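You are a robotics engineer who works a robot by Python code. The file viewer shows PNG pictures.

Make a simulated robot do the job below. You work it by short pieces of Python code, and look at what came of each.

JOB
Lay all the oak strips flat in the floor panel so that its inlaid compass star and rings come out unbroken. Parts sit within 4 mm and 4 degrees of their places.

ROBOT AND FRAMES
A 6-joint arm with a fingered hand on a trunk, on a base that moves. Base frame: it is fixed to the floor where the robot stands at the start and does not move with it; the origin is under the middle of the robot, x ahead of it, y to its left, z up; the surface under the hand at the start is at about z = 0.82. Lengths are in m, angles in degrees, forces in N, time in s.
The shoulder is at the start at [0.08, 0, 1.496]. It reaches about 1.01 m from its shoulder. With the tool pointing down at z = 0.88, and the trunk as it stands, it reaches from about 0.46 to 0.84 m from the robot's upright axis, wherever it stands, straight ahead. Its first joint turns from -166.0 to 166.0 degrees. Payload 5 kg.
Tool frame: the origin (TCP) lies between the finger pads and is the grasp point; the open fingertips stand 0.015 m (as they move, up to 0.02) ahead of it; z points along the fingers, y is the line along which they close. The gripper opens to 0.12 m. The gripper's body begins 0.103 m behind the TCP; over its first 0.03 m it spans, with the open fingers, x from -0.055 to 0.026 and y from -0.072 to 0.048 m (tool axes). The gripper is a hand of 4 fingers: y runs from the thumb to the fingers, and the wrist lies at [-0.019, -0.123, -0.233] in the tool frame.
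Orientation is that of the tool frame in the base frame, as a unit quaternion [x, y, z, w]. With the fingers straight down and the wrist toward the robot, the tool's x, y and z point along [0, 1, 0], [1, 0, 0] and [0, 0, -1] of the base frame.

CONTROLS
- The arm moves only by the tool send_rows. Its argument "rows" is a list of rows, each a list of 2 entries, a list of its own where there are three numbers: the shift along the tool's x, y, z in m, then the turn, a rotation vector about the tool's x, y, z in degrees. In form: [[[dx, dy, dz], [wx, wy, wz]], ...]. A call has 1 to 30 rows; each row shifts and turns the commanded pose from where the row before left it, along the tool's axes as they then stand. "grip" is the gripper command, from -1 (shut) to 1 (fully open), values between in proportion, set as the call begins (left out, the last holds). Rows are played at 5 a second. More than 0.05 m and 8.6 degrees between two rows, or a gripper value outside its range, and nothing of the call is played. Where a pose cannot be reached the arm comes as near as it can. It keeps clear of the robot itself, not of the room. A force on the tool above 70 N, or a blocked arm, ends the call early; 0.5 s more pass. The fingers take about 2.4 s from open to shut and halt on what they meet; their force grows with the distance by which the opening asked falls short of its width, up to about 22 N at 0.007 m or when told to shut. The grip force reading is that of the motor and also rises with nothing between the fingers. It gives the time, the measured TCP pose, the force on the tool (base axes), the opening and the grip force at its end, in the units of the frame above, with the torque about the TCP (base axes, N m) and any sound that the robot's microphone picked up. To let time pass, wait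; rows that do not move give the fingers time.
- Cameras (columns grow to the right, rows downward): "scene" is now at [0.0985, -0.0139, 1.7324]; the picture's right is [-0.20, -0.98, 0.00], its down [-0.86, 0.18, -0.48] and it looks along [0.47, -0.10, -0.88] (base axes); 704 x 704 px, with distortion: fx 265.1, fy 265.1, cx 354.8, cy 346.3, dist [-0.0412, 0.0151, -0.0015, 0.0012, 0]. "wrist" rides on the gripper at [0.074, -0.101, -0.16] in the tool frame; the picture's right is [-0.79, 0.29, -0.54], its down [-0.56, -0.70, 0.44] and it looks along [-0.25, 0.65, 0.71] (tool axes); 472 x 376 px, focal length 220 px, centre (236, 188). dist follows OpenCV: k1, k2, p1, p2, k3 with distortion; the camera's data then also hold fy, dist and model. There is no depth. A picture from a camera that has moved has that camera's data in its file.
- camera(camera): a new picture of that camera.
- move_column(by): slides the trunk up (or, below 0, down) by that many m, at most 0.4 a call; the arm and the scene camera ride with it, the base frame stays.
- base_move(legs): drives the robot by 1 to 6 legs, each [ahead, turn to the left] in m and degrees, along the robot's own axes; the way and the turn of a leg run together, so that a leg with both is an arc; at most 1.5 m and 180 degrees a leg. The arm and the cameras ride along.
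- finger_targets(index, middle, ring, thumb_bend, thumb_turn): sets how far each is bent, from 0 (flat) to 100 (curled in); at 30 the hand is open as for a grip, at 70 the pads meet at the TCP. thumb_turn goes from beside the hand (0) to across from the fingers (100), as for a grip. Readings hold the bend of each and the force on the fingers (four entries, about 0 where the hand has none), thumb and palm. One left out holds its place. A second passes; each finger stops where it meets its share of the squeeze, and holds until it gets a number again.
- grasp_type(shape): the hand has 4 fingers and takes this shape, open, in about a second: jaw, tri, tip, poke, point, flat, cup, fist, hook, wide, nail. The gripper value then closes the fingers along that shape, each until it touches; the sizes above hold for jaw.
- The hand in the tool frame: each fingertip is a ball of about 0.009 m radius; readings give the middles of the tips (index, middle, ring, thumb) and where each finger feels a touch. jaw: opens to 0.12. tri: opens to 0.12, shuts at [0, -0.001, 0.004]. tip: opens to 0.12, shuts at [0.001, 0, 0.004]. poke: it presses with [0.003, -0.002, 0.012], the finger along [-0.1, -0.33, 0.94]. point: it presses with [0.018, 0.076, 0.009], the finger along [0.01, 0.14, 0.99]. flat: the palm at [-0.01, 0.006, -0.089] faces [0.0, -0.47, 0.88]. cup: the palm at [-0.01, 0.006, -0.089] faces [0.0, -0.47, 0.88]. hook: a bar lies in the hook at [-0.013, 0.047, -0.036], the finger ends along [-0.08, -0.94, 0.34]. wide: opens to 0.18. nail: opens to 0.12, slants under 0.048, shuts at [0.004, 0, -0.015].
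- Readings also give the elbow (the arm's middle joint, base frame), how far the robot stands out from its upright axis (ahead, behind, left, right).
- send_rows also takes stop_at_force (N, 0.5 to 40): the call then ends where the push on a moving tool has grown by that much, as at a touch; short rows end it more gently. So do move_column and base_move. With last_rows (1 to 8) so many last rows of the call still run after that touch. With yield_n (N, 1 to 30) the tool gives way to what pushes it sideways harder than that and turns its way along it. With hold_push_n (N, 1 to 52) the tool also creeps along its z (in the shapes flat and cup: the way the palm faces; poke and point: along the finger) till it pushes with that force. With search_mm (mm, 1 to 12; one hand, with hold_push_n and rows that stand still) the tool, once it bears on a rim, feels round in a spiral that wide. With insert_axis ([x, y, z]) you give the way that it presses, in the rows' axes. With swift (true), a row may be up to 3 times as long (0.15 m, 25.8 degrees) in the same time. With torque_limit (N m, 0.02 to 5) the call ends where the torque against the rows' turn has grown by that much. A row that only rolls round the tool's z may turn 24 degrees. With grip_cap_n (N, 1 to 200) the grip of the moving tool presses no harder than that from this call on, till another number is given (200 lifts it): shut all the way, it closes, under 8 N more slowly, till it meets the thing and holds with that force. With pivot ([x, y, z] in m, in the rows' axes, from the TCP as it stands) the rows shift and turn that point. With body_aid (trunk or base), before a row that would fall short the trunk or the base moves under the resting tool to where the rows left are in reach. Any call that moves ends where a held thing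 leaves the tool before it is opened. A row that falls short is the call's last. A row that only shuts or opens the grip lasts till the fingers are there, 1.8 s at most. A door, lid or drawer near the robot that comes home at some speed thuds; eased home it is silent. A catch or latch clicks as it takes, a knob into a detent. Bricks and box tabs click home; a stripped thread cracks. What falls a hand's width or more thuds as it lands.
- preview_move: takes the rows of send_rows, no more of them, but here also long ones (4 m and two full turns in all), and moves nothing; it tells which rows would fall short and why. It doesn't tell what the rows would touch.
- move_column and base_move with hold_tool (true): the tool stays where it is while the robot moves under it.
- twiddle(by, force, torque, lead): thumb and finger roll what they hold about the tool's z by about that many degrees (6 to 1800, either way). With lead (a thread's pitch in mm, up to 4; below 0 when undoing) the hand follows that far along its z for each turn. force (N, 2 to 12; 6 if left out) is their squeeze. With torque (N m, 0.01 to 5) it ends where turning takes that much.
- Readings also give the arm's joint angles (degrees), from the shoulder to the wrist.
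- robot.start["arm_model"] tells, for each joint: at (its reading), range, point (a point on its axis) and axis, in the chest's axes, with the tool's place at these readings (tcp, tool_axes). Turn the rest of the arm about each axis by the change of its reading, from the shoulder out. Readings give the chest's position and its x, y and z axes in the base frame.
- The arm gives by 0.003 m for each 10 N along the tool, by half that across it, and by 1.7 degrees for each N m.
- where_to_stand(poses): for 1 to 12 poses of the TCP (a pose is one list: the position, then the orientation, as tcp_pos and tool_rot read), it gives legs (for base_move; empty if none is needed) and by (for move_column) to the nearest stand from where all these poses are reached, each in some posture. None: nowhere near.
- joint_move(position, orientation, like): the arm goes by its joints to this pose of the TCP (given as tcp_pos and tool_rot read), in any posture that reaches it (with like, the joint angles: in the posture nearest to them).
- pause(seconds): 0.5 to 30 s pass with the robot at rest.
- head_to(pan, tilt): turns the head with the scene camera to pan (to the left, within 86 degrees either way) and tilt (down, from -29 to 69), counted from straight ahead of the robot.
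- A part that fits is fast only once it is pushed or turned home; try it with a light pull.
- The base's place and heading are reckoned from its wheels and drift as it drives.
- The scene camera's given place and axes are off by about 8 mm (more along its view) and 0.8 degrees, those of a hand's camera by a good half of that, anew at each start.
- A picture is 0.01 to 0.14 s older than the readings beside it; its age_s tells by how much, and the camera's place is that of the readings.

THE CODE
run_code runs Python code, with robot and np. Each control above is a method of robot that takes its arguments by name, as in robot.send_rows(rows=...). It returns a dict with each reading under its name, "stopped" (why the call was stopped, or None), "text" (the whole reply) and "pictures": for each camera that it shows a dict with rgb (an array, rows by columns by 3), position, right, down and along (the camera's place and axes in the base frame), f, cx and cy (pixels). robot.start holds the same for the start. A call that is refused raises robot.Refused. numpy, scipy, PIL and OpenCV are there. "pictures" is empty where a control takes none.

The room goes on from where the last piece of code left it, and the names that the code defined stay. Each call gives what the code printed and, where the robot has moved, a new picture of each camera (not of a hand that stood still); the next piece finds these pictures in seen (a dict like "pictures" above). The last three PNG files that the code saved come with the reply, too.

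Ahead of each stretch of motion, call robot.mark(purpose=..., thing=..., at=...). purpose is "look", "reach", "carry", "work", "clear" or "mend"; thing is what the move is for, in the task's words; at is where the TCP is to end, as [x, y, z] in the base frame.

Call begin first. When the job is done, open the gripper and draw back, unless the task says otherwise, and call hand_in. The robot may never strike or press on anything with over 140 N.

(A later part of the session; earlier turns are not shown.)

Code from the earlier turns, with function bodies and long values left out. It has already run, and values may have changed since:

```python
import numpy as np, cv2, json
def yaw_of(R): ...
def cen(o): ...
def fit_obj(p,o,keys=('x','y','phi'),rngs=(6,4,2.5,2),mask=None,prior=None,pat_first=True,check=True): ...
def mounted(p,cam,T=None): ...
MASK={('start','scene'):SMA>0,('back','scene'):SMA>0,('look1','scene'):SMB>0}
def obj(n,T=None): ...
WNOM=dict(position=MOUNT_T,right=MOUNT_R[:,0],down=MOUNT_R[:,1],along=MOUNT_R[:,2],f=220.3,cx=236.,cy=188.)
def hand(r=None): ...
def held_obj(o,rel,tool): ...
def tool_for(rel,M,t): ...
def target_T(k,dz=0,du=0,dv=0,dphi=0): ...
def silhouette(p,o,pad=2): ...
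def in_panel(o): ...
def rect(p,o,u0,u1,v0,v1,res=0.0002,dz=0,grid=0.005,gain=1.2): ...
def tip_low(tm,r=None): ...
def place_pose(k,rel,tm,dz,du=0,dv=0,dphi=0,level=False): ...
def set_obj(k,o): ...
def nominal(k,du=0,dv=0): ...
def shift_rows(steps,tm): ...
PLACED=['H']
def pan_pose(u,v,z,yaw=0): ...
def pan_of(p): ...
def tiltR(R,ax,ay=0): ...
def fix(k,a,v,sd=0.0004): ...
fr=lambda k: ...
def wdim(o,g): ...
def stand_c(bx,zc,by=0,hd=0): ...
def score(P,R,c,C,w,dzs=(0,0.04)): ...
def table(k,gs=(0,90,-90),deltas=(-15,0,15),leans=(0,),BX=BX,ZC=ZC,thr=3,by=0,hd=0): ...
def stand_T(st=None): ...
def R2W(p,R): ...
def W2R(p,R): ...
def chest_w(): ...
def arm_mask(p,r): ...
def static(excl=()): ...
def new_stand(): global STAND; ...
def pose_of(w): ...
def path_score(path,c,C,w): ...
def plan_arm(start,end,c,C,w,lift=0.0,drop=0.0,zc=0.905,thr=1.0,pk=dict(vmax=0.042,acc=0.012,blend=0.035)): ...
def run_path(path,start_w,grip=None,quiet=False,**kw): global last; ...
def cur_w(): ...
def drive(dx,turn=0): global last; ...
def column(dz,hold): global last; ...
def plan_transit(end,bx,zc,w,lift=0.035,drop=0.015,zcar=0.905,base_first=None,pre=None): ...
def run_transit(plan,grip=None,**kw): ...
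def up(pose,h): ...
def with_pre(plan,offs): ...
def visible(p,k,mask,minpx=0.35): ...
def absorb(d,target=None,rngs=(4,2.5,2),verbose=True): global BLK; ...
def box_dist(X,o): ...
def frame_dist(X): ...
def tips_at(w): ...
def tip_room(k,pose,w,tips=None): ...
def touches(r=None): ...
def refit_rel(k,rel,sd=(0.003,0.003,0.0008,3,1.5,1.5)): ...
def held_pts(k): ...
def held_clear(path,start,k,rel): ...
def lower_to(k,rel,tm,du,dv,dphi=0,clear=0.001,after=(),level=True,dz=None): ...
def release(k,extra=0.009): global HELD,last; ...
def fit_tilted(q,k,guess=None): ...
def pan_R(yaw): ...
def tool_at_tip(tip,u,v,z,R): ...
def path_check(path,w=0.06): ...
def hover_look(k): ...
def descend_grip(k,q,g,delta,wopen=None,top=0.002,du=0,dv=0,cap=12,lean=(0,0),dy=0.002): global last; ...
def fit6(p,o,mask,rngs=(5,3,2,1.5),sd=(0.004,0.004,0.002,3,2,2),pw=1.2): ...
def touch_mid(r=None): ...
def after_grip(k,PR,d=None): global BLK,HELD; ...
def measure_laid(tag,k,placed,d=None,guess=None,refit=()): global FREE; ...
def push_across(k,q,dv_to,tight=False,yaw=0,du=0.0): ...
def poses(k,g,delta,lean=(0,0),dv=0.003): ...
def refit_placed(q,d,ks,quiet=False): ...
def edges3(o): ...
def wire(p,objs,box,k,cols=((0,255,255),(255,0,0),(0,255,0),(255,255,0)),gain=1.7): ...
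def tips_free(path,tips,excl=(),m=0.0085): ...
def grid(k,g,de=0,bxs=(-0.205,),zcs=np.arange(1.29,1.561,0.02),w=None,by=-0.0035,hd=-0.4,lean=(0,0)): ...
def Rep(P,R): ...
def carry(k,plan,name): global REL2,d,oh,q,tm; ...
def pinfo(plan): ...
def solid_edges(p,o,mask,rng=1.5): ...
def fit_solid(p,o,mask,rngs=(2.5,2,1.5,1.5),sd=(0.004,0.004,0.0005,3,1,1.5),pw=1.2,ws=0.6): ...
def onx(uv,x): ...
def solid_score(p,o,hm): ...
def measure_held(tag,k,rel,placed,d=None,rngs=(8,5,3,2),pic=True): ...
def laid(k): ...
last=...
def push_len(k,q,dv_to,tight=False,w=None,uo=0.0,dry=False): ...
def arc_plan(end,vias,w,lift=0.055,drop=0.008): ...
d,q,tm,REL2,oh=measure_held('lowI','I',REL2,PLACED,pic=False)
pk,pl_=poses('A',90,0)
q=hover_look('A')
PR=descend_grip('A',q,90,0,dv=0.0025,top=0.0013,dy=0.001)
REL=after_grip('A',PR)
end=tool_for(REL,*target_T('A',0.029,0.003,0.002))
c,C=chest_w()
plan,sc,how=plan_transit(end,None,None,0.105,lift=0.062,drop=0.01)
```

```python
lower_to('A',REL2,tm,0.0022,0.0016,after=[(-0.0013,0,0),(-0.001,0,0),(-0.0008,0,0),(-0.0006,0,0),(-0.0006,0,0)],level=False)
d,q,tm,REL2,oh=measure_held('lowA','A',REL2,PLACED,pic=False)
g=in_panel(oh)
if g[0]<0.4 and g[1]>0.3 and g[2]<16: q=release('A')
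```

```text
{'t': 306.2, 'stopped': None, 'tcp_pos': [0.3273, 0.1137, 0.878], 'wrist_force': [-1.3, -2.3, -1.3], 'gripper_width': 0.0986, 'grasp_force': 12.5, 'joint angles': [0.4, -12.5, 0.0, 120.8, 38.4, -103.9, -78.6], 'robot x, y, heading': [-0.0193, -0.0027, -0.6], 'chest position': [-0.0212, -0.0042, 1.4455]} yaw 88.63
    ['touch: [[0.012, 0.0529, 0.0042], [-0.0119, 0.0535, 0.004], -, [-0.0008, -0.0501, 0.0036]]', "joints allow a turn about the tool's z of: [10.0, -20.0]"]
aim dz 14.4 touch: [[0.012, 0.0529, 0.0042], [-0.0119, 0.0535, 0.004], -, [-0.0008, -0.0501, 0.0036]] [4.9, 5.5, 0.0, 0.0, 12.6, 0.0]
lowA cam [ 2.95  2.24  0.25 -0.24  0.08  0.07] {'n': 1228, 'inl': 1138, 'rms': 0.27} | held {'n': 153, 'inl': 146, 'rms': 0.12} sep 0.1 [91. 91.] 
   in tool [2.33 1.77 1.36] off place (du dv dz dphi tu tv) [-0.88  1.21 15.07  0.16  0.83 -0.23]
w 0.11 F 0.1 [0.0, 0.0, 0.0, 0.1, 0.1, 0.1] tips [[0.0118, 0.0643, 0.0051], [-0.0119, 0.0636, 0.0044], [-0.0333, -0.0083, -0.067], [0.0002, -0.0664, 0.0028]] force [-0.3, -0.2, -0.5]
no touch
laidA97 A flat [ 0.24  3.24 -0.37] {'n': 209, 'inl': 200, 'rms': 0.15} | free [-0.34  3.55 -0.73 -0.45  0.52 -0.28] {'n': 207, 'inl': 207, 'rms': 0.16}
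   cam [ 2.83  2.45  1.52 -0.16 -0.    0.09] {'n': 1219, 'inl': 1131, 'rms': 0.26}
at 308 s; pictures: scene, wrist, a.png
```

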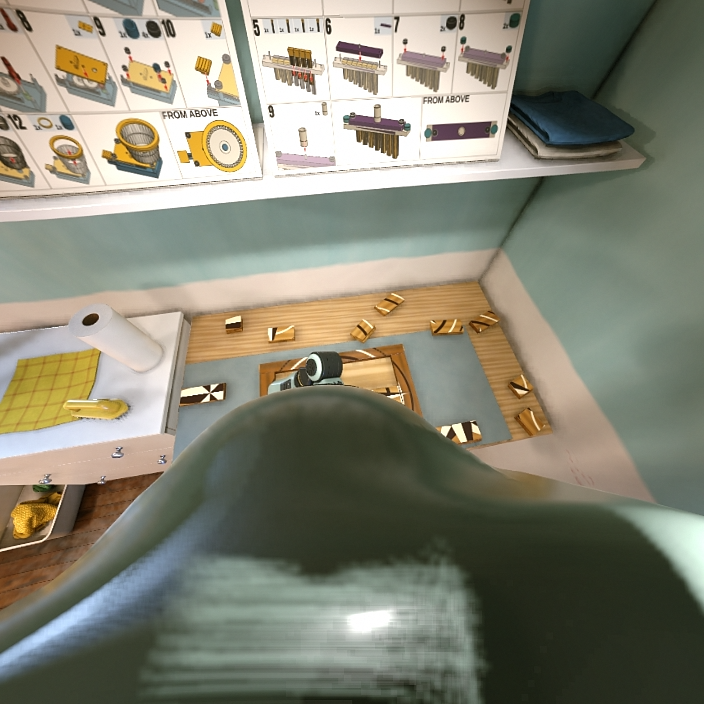

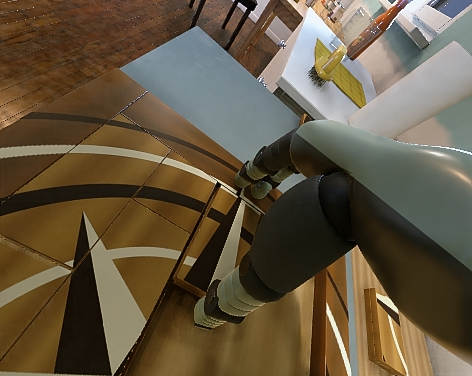

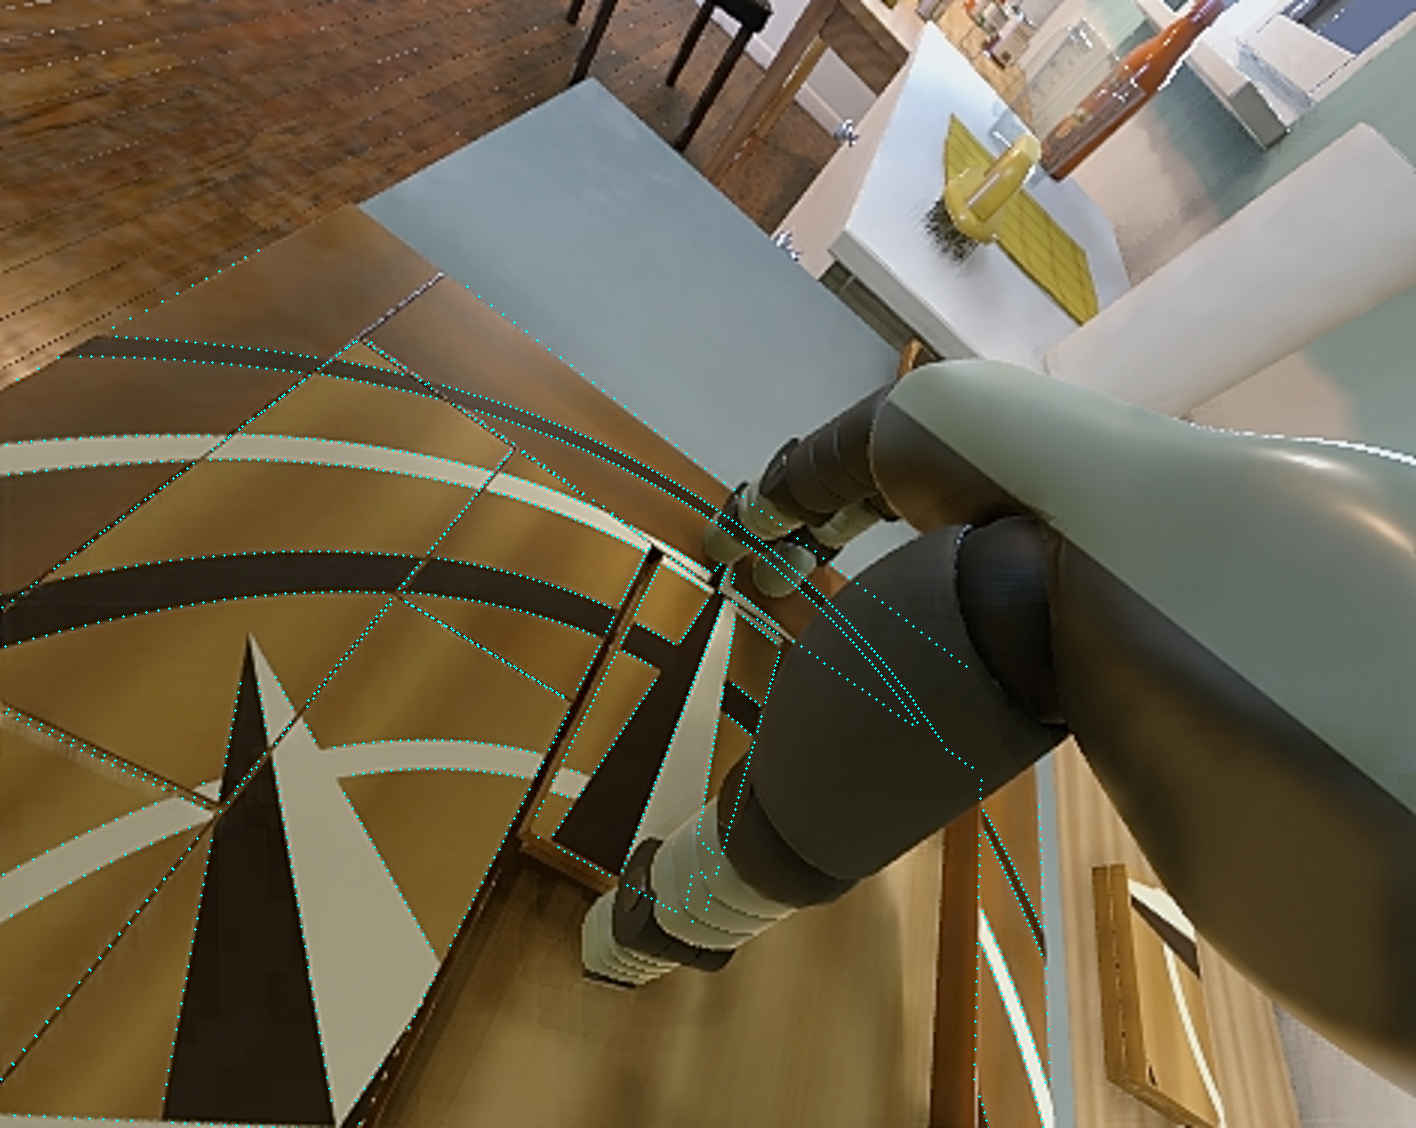

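```python
q=push_len('A',q,-0.002,False,w=0.08)
```

```text
tips free [5.6 7.2 7.  6.7 6.7 9.3 5.3 4.5] [43.6] arm 5.3
w 0.0795 F 0.0 [0.0, 0.1, 0.1, 0.0, 0.0, 0.1] tips [[0.0122, 0.0495, 0.0054], [-0.0112, 0.0492, 0.0041], [-0.0336, -0.0077, -0.065], [-0.0003, -0.0495, 0.0026]] force [-0.4, -0.6, -0.8]
befA A flat [ 0.46  3.3  -0.47] {'n': 285, 'inl': 279, 'rms': 0.19} | free [ 0.94  3.24  0.53 -0.49 -0.04 -0.3 ] {'n': 285, 'inl': 279, 'rms': 0.18}
   cam [ 2.34  2.43  0.21 -0.02  0.02  0.03] {'n': 1267, 'inl': 1144, 'rms': 0.24}
{'t': 310.9, 'stopped': None, 'tcp_pos': [0.3685, 0.0651, 0.8671], 'wrist_force': [2.5, -0.1, -0.5], 'gripper_width': 0.0794, 'grasp_force': 0.1, 'joint angles': [8.7, -6.3, 0.0, 113.6, 38.9, -108.1, -85.5], 'robot x, y, heading': [-0.0192, -0.0027, -0.6], 'chest position': [-0.0209, -0.0039, 1.4455]} yaw 88.51
    ['touch: [[0.0181, 0.0497, 0.0082], -, -, -]', "joints allow a turn about the tool's z of: [30.0, -10.0]"]
touch: [[0.0181, 0.0497, 0.0082], -, -, -] [1.6, 0.0, 0.0, 0.1, 0.0, 0.0]
pushA A flat [ 0.02 -1.5   0.01] {'n': 282, 'inl': 263, 'rms': 0.21} | free [ 0.07 -1.51  0.06 -0.02  0.1  -0.17] {'n': 282, 'inl': 256, 'rms': 0.19}
   cam [ 1.82  2.33 -0.61 -0.11  0.07  0.02] {'n': 1334, 'inl': 1223, 'rms': 0.25}
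tip [-147.9   34.5    1.2] -> edge offset -0.6
at 311 s; pictures: scene, wrist, a.png
```

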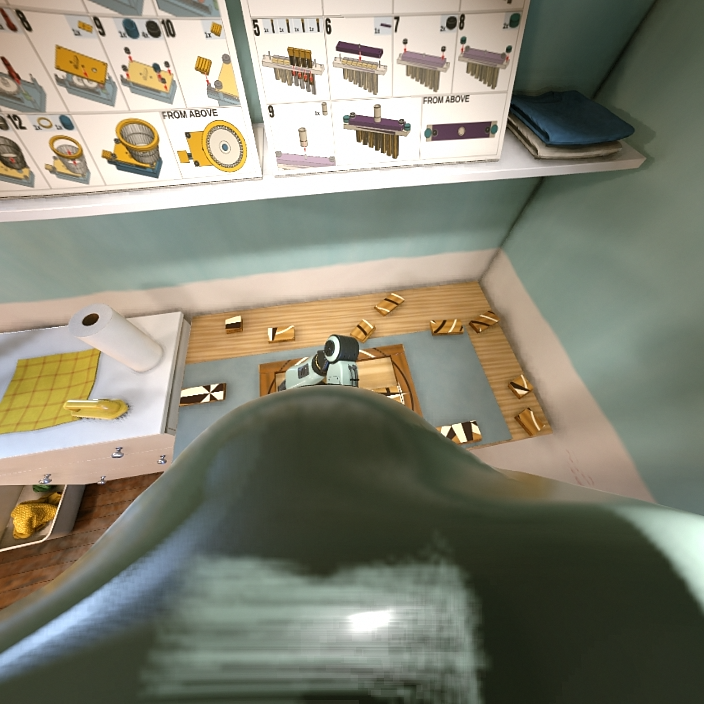

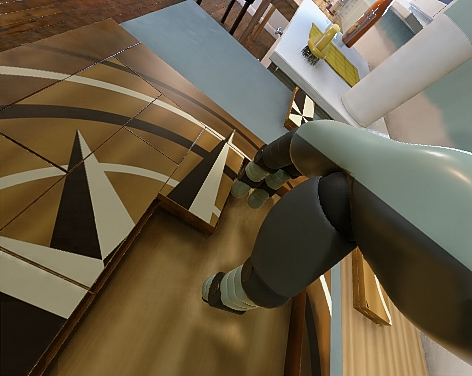

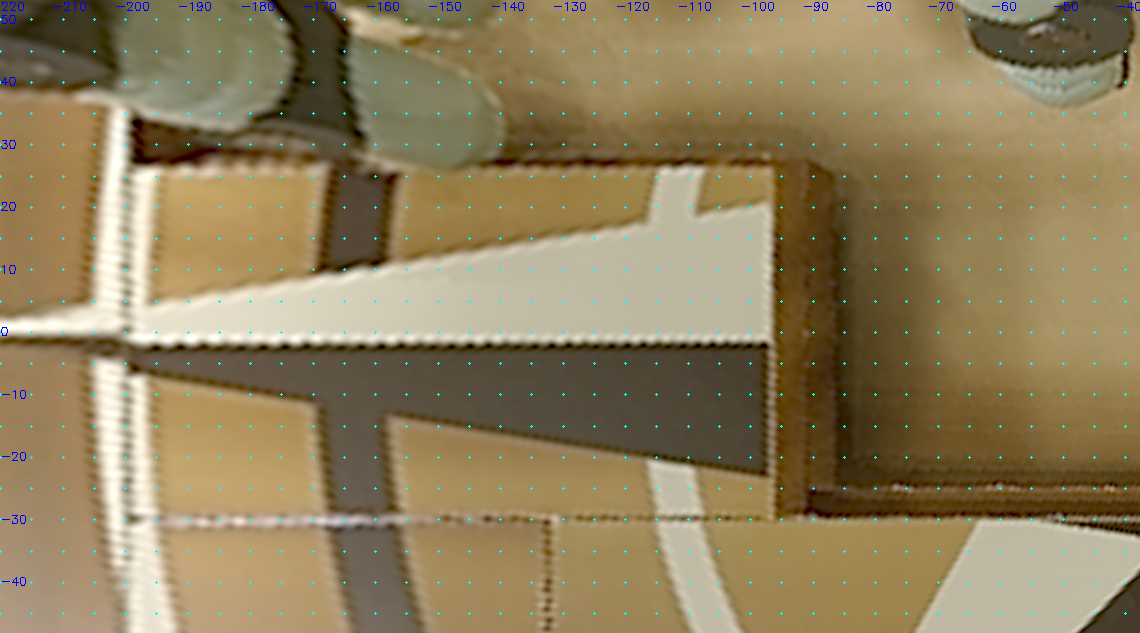

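```python
grid('B',-90,-7,(-0.06,-0.05,-0.04,-0.02))
pk,pl_=poses('B',-90,-7)
plan,sc,how=plan_transit(up(pk,0.04),None,1.325,0.08,lift=0.035,drop=0.0); print(sc,how,pinfo(plan))
print(np.array([np.r_[p,yaw_of(R)] for p,R in plan[0][1]]).round(3))
```

```text
B -90 -7 yaws 85 -98    zc    1.29    1.31    1.33    1.35    1.37    1.39    1.41    1.43    1.45    1.47    1.49    1.51    1.53    1.55
        bx -0.060        -9/ -9  -9/ -9  -9/ -9  -9/ -9  -9/ -9  -9/ -9  -9/ -6  -9/ -3  -9/ -1  -9/  2  -9/  5  -9/  7  -9/ 10  -9/ 12
        bx -0.050        -2/ -9  -9/ -9  -9/ -9  -9/ -9  -9/ -9  -9/ -9  -9/ -6  -9/ -3  -9/ -1  -9/  2  -9/  5  -9/  7  -9/  9  -9/  9
        bx -0.040         5/ -9   1/ -9  -9/ -9  -9/ -9  -9/ -9  -9/ -9  -9/ -6  -9/ -3  -9/ -1  -9/  2  -9/  5  -9/  6  -9/  6  -9/  6
        bx -0.020        10/ -9   9/ -9   7/ -9   4/ -9  -2/ -9  -9/ -9  -9/ -6  -9/ -3  -9/ -1  -9/  1  -9/  1  -9/  0  -9/  0  -9/  0
3.835230890964894 (1, -0.04, ('col', 'base'), (0, 0, 0.5), (0, 0, 0.5), array([0.677, 0.299, 0.882]), 85) [('arm', 14), ('col', -0.121), ('arm2', '')]
[[ 0.37   0.067  0.874 88.703]
 [ 0.372  0.068  0.891 88.687]
 [ 0.392  0.083  0.9   88.424]
 [ 0.423  0.106  0.899 88.03 ]
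 [ 0.453  0.13   0.897 87.637]
 [ 0.484  0.153  0.895 87.243]
 [ 0.515  0.176  0.893 86.85 ]
 [ 0.545  0.2    0.891 86.456]
 [ 0.576  0.223  0.889 86.063]
 [ 0.606  0.246  0.887 85.669]
 [ 0.637  0.269  0.885 85.276]
 [ 0.659  0.286  0.883 84.995]
 [ 0.672  0.296  0.883 84.826]
 [ 0.677  0.299  0.882 84.77 ]]
at 311 s; pictures: none, as the robot has not moved
```

```python
robot.mark(purpose='reach',thing='oak strip (middle row, third from left)',at=Rep(*pk))
run_transit(with_pre(plan,[(0.003,0,0.001)]))
q=hover_look('B'); print(tip_room('B',poses('B',-90,-7)[0],0.08,np.array(last['fingertips'])[[0,1,3]]))
```

```text
{'t': 316.6, 'stopped': None, 'tcp_pos': [0.6758, 0.2966, 0.881], 'wrist_force': [-0.7, 0.3, -0.4], 'gripper_width': 0.0794, 'grasp_force': 0.1, 'joint angles': [-16.2, 44.3, 0.0, 61.1, 34.3, -90.3, -63.8], 'robot x, y, heading': [-0.0193, -0.0027, -0.6], 'chest position': [-0.0205, -0.0041, 1.3257]} yaw 84.50
{'t': 317.8, 'stopped': None, 'tcp_pos': [0.7099, 0.3129, 0.8808], 'wrist_force': [0.6, -0.3, -0.1], 'gripper_width': 0.0794, 'grasp_force': 0.0, 'joint angles': [-16.9, 52.1, 0.0, 45.9, 34.1, -83.7, -67.5], 'robot x, y, heading': [-0.0193, -0.0027, -0.6], 'chest position': [-0.0208, -0.0043, 1.3257]} yaw 84.50
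    ["joints allow a turn about the tool's z of: [150.0, -10.0]"]
cam [1.5 1.3 0.3] {'D': (76, 0.15, [-0.0, 0.0, 0.0]), 'B': (122, 0.3, [0.1, -0.2, -0.0])}
('B',) x=0.7124 y=0.3184 phi=182.0505 u0=0.0446 u1=0.1033 v0=-0.0280 v1=0.0281 dz=0.0000 tu=0.0007 tv=0.0007
{'B': [10.1, 8.1, 9.8]}
at 318 s; pictures: scene, wrist, a.png
```

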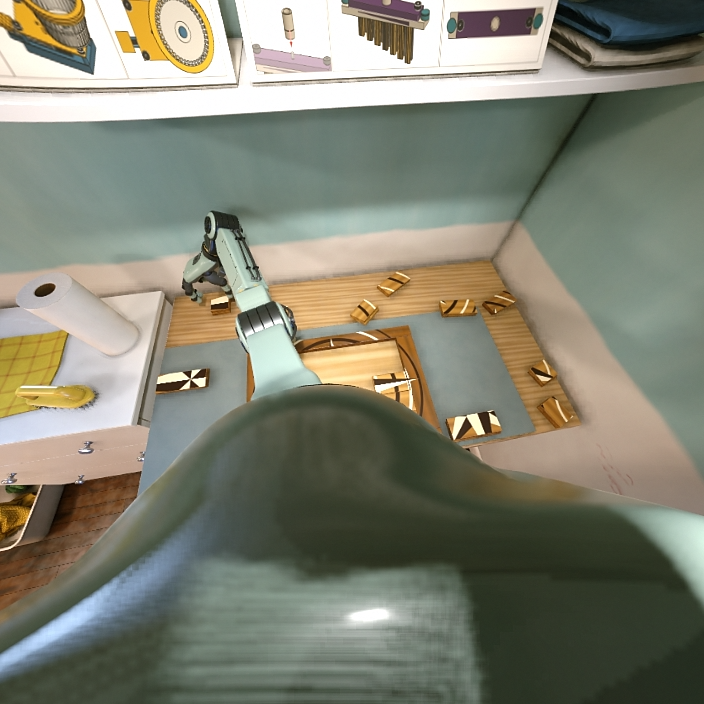

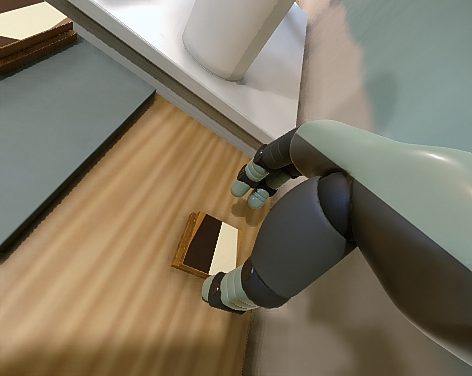

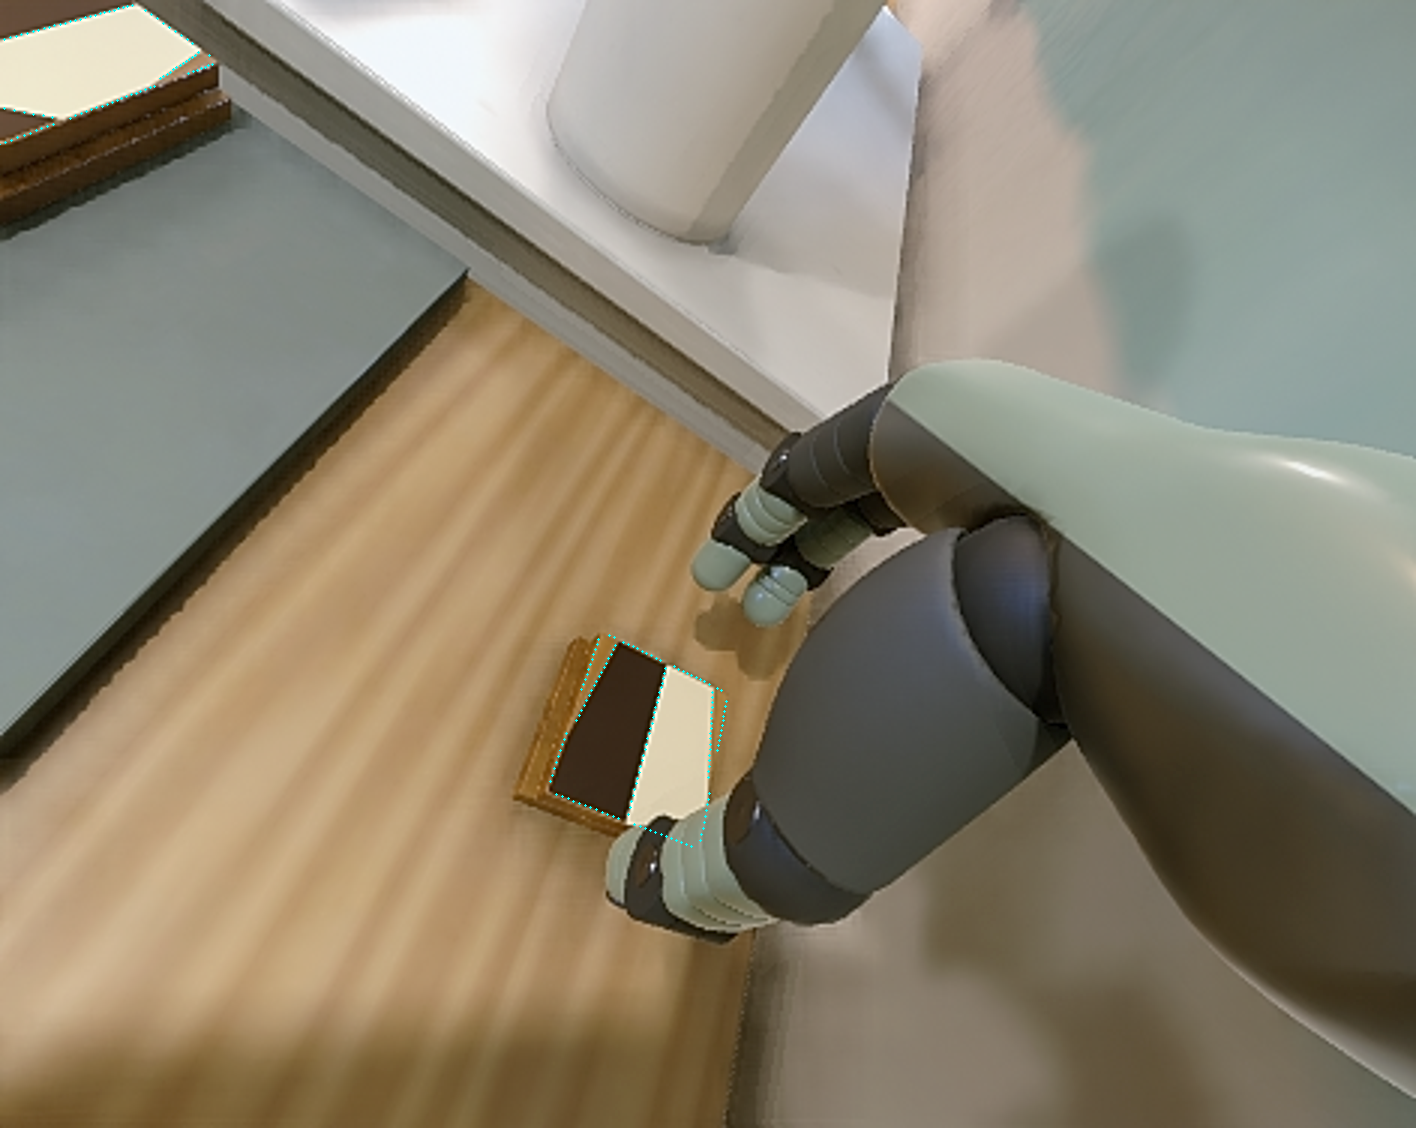

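```python
PR=descend_grip('B',q,-90,-7,dv=0.0025,top=0.0018); REL=after_grip('B',PR)
grid('D',0,0,(-0.205,-0.19,-0.175,-0.16)); grid('B',-90,-7,(-0.19,-0.175)); grid('B',-90,0,(-0.19,-0.175))
end=tool_for(REL,*target_T('B',0.029,-0.004,0.002)); print(yaw_of(end[1]))
```

```text
w 0.054 F 11.9 [5.4, 6.0, 0.0, 0.1, 11.4, 0.0] tips [[0.0108, 0.0339, 0.0051], [-0.0117, 0.036, 0.0052], [-0.033, -0.007, -0.0743], [0.0, -0.0392, 0.0034]] force [0.7, 0.0, -0.4]
touch: [[0.0112, 0.0269, 0.0051], [-0.0118, 0.0284, 0.005], -, [0.0013, -0.032, 0.0025]]
arm error [ 0.  -2.1  1.4] {'n': 0} | strip moved [-1.5 -0.8 -0. ] -0.9 [-0. -0.] {'n': 64, 'inl': 64, 'rms': 0.28} in tool [-0.89 -0.54  3.17]
D 0 0 yaws -1 -1    zc    1.29    1.31    1.33    1.35    1.37    1.39    1.41    1.43    1.45    1.47    1.49    1.51    1.53    1.55
        bx -0.205        24/  9  26/ 13  27/ 15  26/ 17  24/ 19  23/ 21  21/ 24  20/ 22  18/ 21  15/ 20  13/ 19  10/ 19   6/ 19  -3/ 19
        bx -0.190        21/  9  25/ 11  27/ 13  27/ 15  26/ 17  25/ 19  23/ 19  21/ 18  20/ 16  17/ 15  15/ 15  12/ 15   9/ 15   4/ 15
        bx -0.175        17/  7  23/  9  26/ 11  28/ 13  27/ 15  26/ 17  25/ 15  23/ 13  21/ 12  19/ 11  17/ 11  14/ 10  11/ 10   8/ 10
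        bx -0.160        13/  5  21/  7  24/  9  27/ 11  29/ 13  27/ 13  26/ 11  24/  9  23/  8  21/  7  19/  6  16/  6  14/  6  10/  6
B -90 -7 yaws 85 -98    zc    1.29    1.31    1.33    1.35    1.37    1.39    1.41    1.43    1.45    1.47    1.49    1.51    1.53    1.55
        bx -0.190        -9/ -9  -9/ -9  -9/ -9  -9/ -9  -9/ -8  -9/ -5  -9/ -3  -9/ -1  -9/  2  -9/  4  -9/  7  -9/  9  -9/ 12  -9/ 15
        bx -0.175        -9/ -9  -9/ -9  -9/ -9  -9/ -9  -9/ -8  -9/ -6  -9/ -4  -9/ -1  -9/  1  -9/  4  -9/  6  -9/  9  -9/ 12  -9/ 14
B -90 0 yaws 92 -91    zc    1.29    1.31    1.33    1.35    1.37    1.39    1.41    1.43    1.45    1.47    1.49    1.51    1.53    1.55
        bx -0.190        -9/ -9  -9/ -9  -9/ -9  -9/ -7  -9/ -4  -9/ -2  -9/  1  -9/  3  -9/  6  -9/  8  -9/ 11  -9/ 13  -9/ 16  -9/ 19
        bx -0.175        -9/ -9  -9/ -9  -9/ -9  -9/ -7  -9/ -5  -9/ -2  -9/  0  -9/  3  -9/  5  -9/  8  -9/ 10  -9/ 13  -9/ 15  -9/ 18
-97.33003907097547
at 323 s; pictures: scene, wrist, a.png
```

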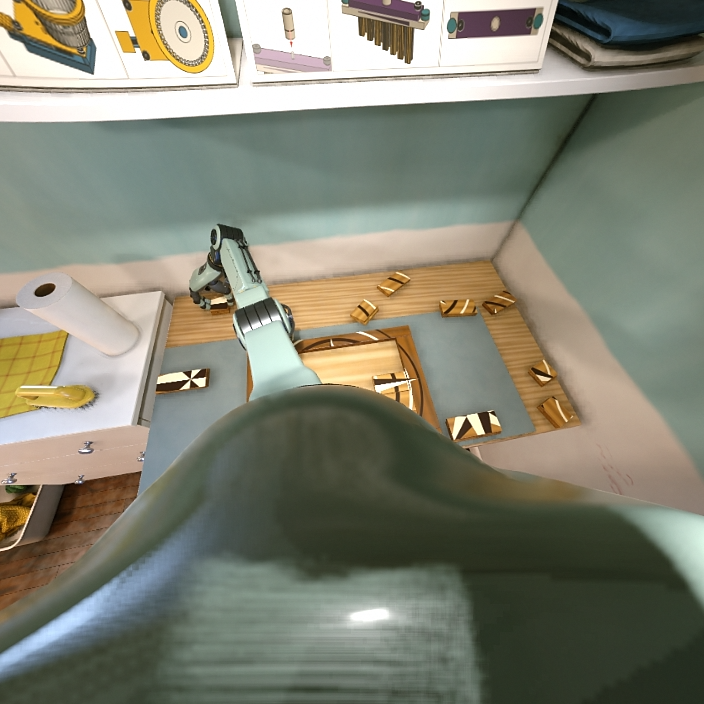

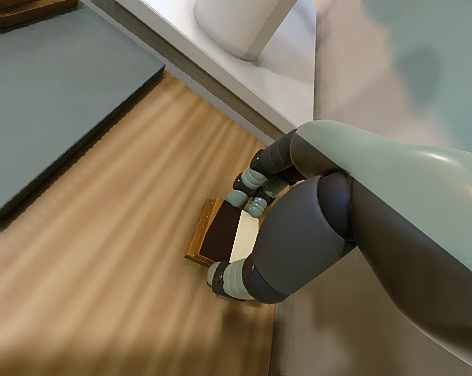

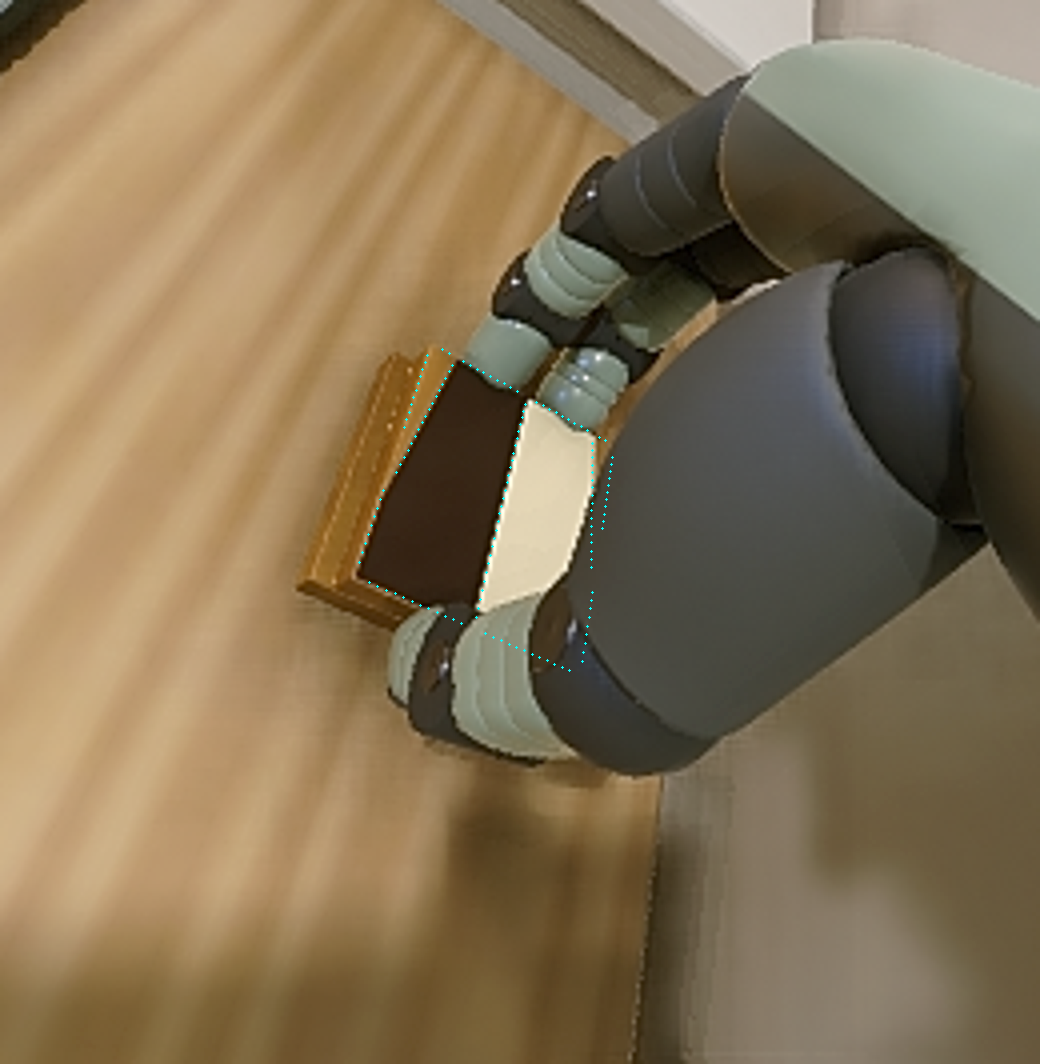

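```python
def rel_by_touch(k,rel,wt=0.7):
    L=touch_mid(); ym=(L[:-1,1].mean()+L[-1,1])/2; wn=mounted(WNOM,'wrist'); c=rel[0][:,:2]@cen(obj(k))+rel[1]; r=c-wn['position']
    sft=r*(ym-c[1])/r[1]*wt; print('touch mid %.1f'%(ym*1e3),'shift',(sft*1e3).round(1)); return rel[0],rel[1]+sft
REL=rel_by_touch('B',REL)
end=tool_for(REL,*target_T('B',0.029,-0.004,0.002))
plan,sc,how=plan_transit(end,-0.175,1.50,0.06,lift=0.065,drop=0.008); print(sc,how,pinfo(plan),held_clear(plan[0][1],plan[0][2],'B',REL))
```

```text
touch mid -2.2 shift [ 0.8 -1.1 -1.9]
7.104506181077365 (0.6, 0.04, ('col', 'base'), (0, 0, 0.5), (0, 0, 0.5), array([0.613, 0.071, 0.905]), -24) [('arm', 19), ('col', 0.174), ('base', -0.157), ('arm2', '')] [101. 101. 102.  98.  84.  69.  57.  48.  47.  46.  46.  46.  46.  46.  46.  46.  46.  46.  46.]
at 323 s; pictures: none, as the robot has not moved
```

```python
carry('B',plan,'oak strip (middle row, third from left)'); hand(); print(touches())
```

```text
{'t': 330.0, 'stopped': None, 'tcp_pos': [0.6123, 0.0693, 0.9042], 'wrist_force': [-1.1, 0.0, 0.0], 'gripper_width': 0.0531, 'grasp_force': 12.7, 'joint angles': [-14.2, 9.5, 0.0, 92.6, -22.9, -72.8, 39.2], 'robot x, y, heading': [-0.0193, -0.0027, -0.6], 'chest position': [-0.0207, -0.0054, 1.4999]} yaw -24.34
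    ['touch: [[0.0105, 0.0273, 0.0046], [-0.0124, 0.0293, 0.005], -, [0.0009, -0.0326, 0.0029]]']
{'t': 331.9, 'stopped': None, 'tcp_pos': [0.4522, 0.0699, 0.9057], 'wrist_force': [-0.2, 0.0, -0.7], 'gripper_width': 0.0529, 'grasp_force': 12.5, 'joint angles': [-14.2, 9.5, 0.0, 92.7, -22.9, -72.8, 39.2], 'robot x, y, heading': [-0.1818, 0.002, -0.2], 'chest position': [-0.1824, -0.0022, 1.4989]} yaw -24.24
    ['touch: [[0.0108, 0.0268, 0.0049], [-0.0123, 0.029, 0.0055], -, [0.0008, -0.0317, 0.003]]']
st11 drift [-0.11  0.77  0.22] {'n': 2871, 'inl': 2727, 'rms': 0.25} base [-0.1825 -0.0034  1.4989] hd -0.09
{'t': 335.0, 'stopped': None, 'tcp_pos': [0.3251, -0.1024, 0.8902], 'wrist_force': [-0.2, -0.3, -1.4], 'gripper_width': 0.0529, 'grasp_force': 12.0, 'joint angles': [-3.9, 6.1, 0.0, 94.5, -37.8, -105.1, 92.2], 'robot x, y, heading': [-0.1817, 0.002, -0.2], 'chest position': [-0.178, -0.0038, 1.4996]} yaw -97.45
    ['touch: [[0.0112, 0.0261, 0.005], [-0.012, 0.0281, 0.0052], -, [0.001, -0.0318, 0.0035]]', "joints allow a turn about the tool's z of: [20.0, -190.0]"]
hovB cam [-3.55  0.74  0.44  0.39 -0.09 -0.36] {'n': 714, 'inl': 653, 'rms': 0.23} | held {'n': 56, 'inl': 56, 'rms': 0.3} sep 0.2 [34. 36.] 
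   in tool [-0.11 -2.08  1.41] off place (du dv dz dphi tu tv) [-6.47  1.92 27.13 -0.43  0.08  0.19]
    H [ 1.42 -0.62 -0.18] -> [ 0.6  -0.95 -0.32] {'n': 72, 'inl': 66, 'rms': 0.31}
    I [-1.24 -1.03  0.29] -> [-1.73 -0.8   0.24] {'n': 103, 'inl': 102, 'rms': 0.24}
w 0.0529 F 12.0 [5.6, 5.8, 0.1, 0.0, 11.5, 0.0] tips [[0.0118, 0.033, 0.0047], [-0.0112, 0.0357, 0.0048], [-0.0331, -0.0053, -0.0785], [0.0, -0.0389, 0.003]] force [-0.2, -0.3, -1.4]
touch: [[0.0112, 0.0261, 0.005], [-0.012, 0.0281, 0.0052], -, [0.001, -0.0318, 0.0035]]
at 335 s; pictures: scene, wrist, b.png, a.png
```

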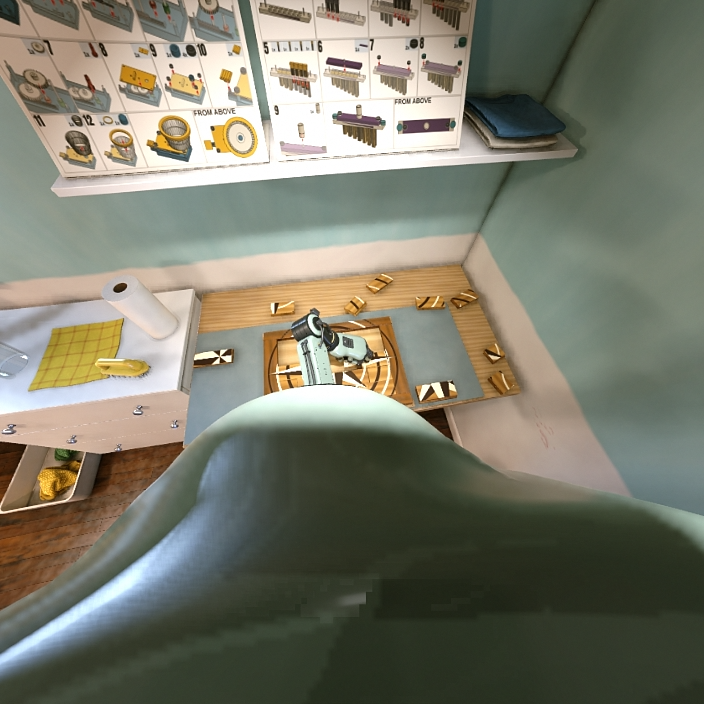

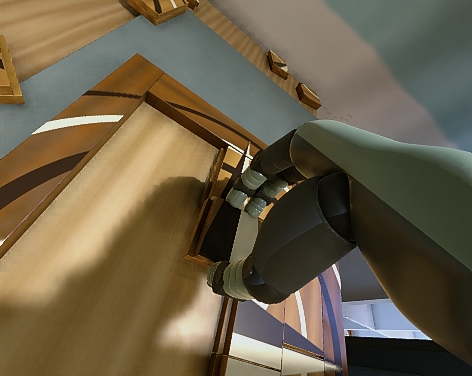

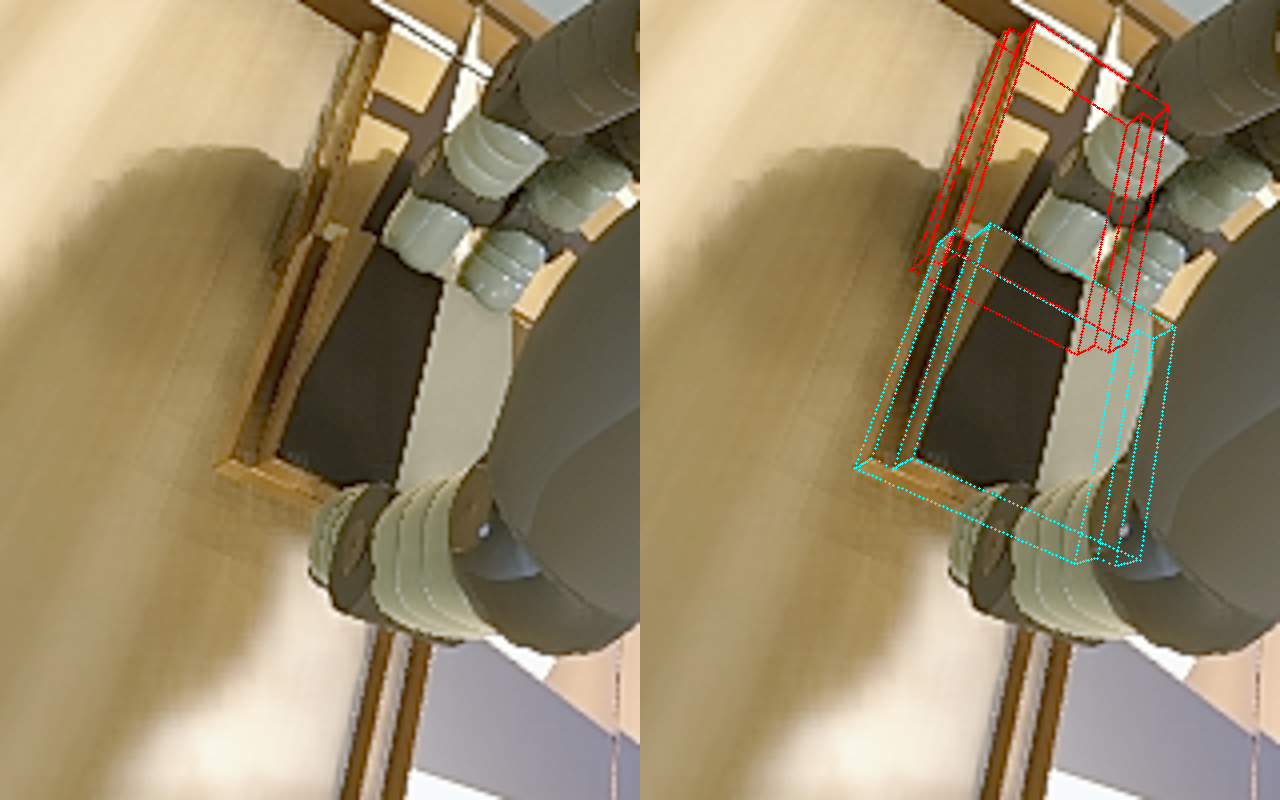

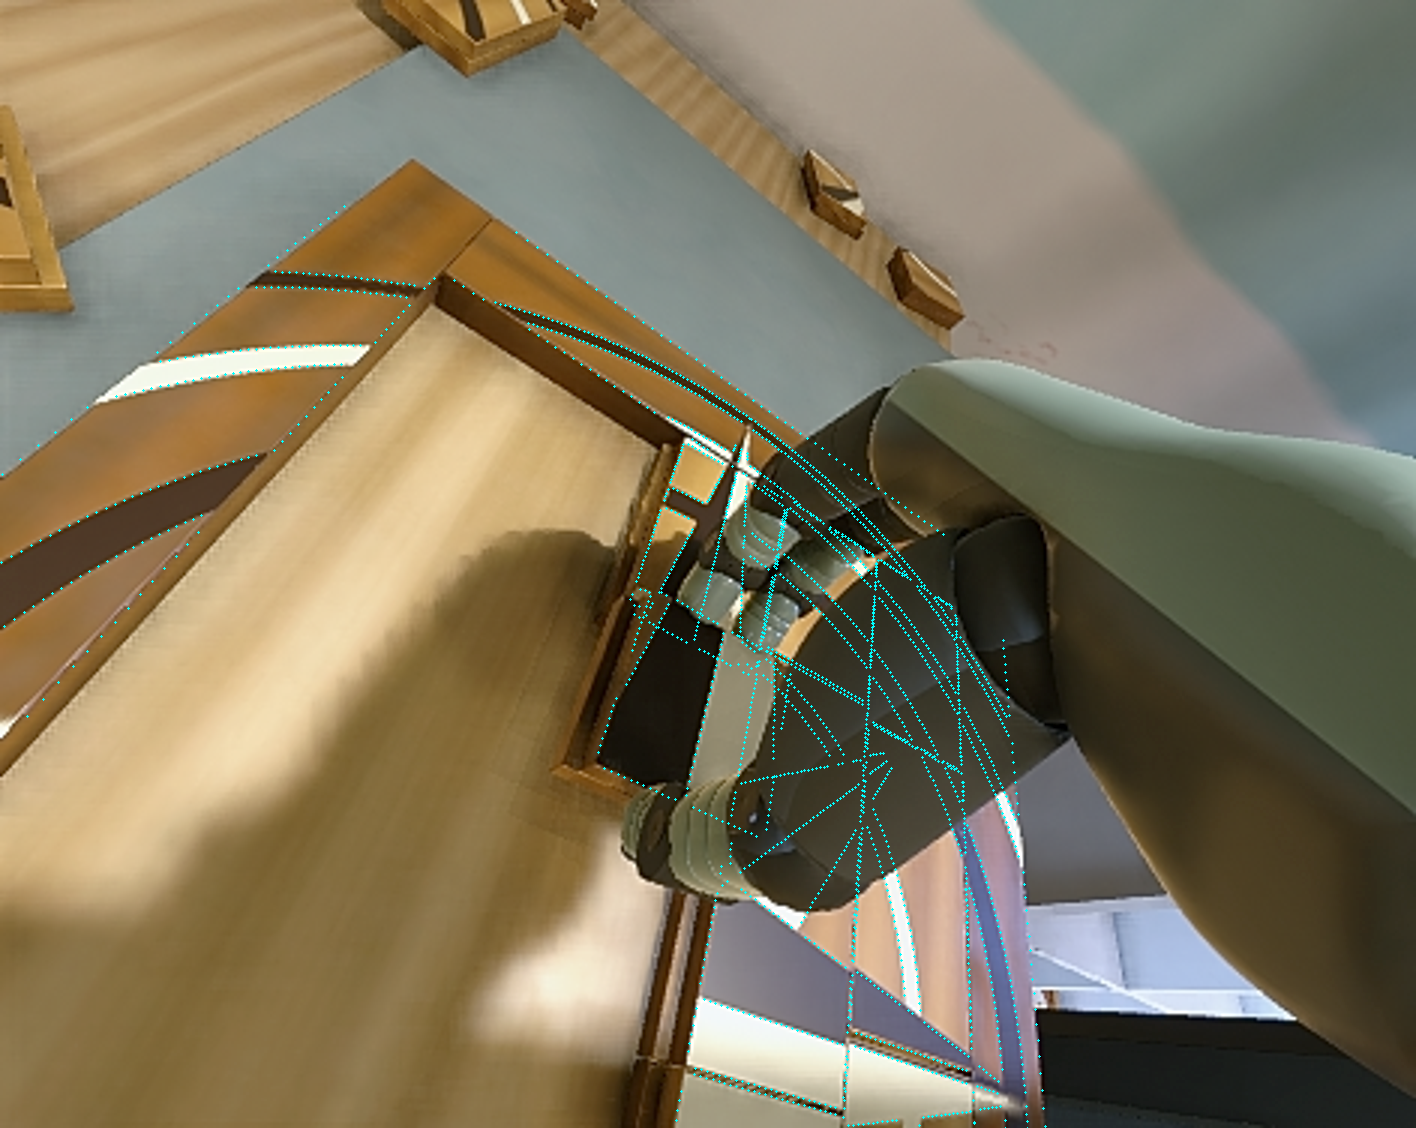

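```python
set_obj('H',nominal('H',0.0012,-0.0006))
lower_to('B',REL2,tm,-0.0038,0.0016,after=[(0.002,0,0),(0.0016,0,0),(0.0012,0,0),(0.001,0,0),(0.0008,0,0),(0.0007,0,0)],level=False)
d,q,tm,REL2,oh=measure_held('lowB','B',REL2,[k for k in PLACED if k!='I'],pic=False)
o,i2=fit_obj(q,obj('I'),mask=MASK[(d['tag'],'wrist')],rngs=(4,3,2,1.5)); print('I',in_panel(o),i2); set_obj('I',o)
g=in_panel(oh)
if g[0]>0.2 and g[1]>0.5 and g[2]<16: q=release('B')
```

```text
{'t': 337.4, 'stopped': None, 'tcp_pos': [0.3253, -0.1109, 0.878], 'wrist_force': [-0.5, 0.9, -0.2], 'gripper_width': 0.0528, 'grasp_force': 11.7, 'joint angles': [-2.6, 5.9, 0.0, 92.8, -37.4, -102.8, 92.4], 'robot x, y, heading': [-0.1817, 0.002, -0.2], 'chest position': [-0.1782, -0.0038, 1.4996]} yaw -97.34
    ['touch: [[0.0113, 0.0271, 0.0052], [-0.0116, 0.0289, 0.0049], -, [0.0005, -0.0324, 0.0022]]', "joints allow a turn about the tool's z of: [20.0, -200.0]"]
aim dz 14.4 touch: [[0.0113, 0.0271, 0.0052], [-0.0116, 0.0289, 0.0049], -, [0.0005, -0.0324, 0.0022]] [5.5, 5.6, 0.0, 0.0, 12.2, 0.0]
lowB cam [-0.54  2.37  0.27  0.2  -0.02 -0.11] {'n': 557, 'inl': 528, 'rms': 0.18} | held {'n': 51, 'inl': 51, 'rms': 0.24} sep 0.1 [37. 37.] 
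   in tool [-0.2  -2.09  1.46] off place (du dv dz dphi tu tv) [ 1.45  2.96 15.58 -0.06  0.52  0.29]
I [ 0.1  -0.2   0.   -0.57  0.    0.  ] {'n': 92, 'inl': 92, 'rms': 0.25}
w 0.0643 F 0.0 [0.0, 0.1, 0.0, 0.0, 0.0, 0.1] tips [[0.0105, 0.0412, 0.0045], [-0.011, 0.042, 0.0049], [-0.0331, -0.0079, -0.0654], [0.0005, -0.0434, 0.0042]] force [-0.1, 0.3, 0.5]
no touch
laidB105 B flat [1.45 1.85 0.7 ] {'n': 92, 'inl': 90, 'rms': 0.24} | free [ 2.74  0.8  -2.5   1.03 -1.51 -1.2 ] {'n': 93, 'inl': 90, 'rms': 0.18}
   cam [-0.52  2.31  0.17  0.2  -0.02 -0.09] {'n': 670, 'inl': 633, 'rms': 0.19}
at 339 s; pictures: scene, wrist, a.png
```

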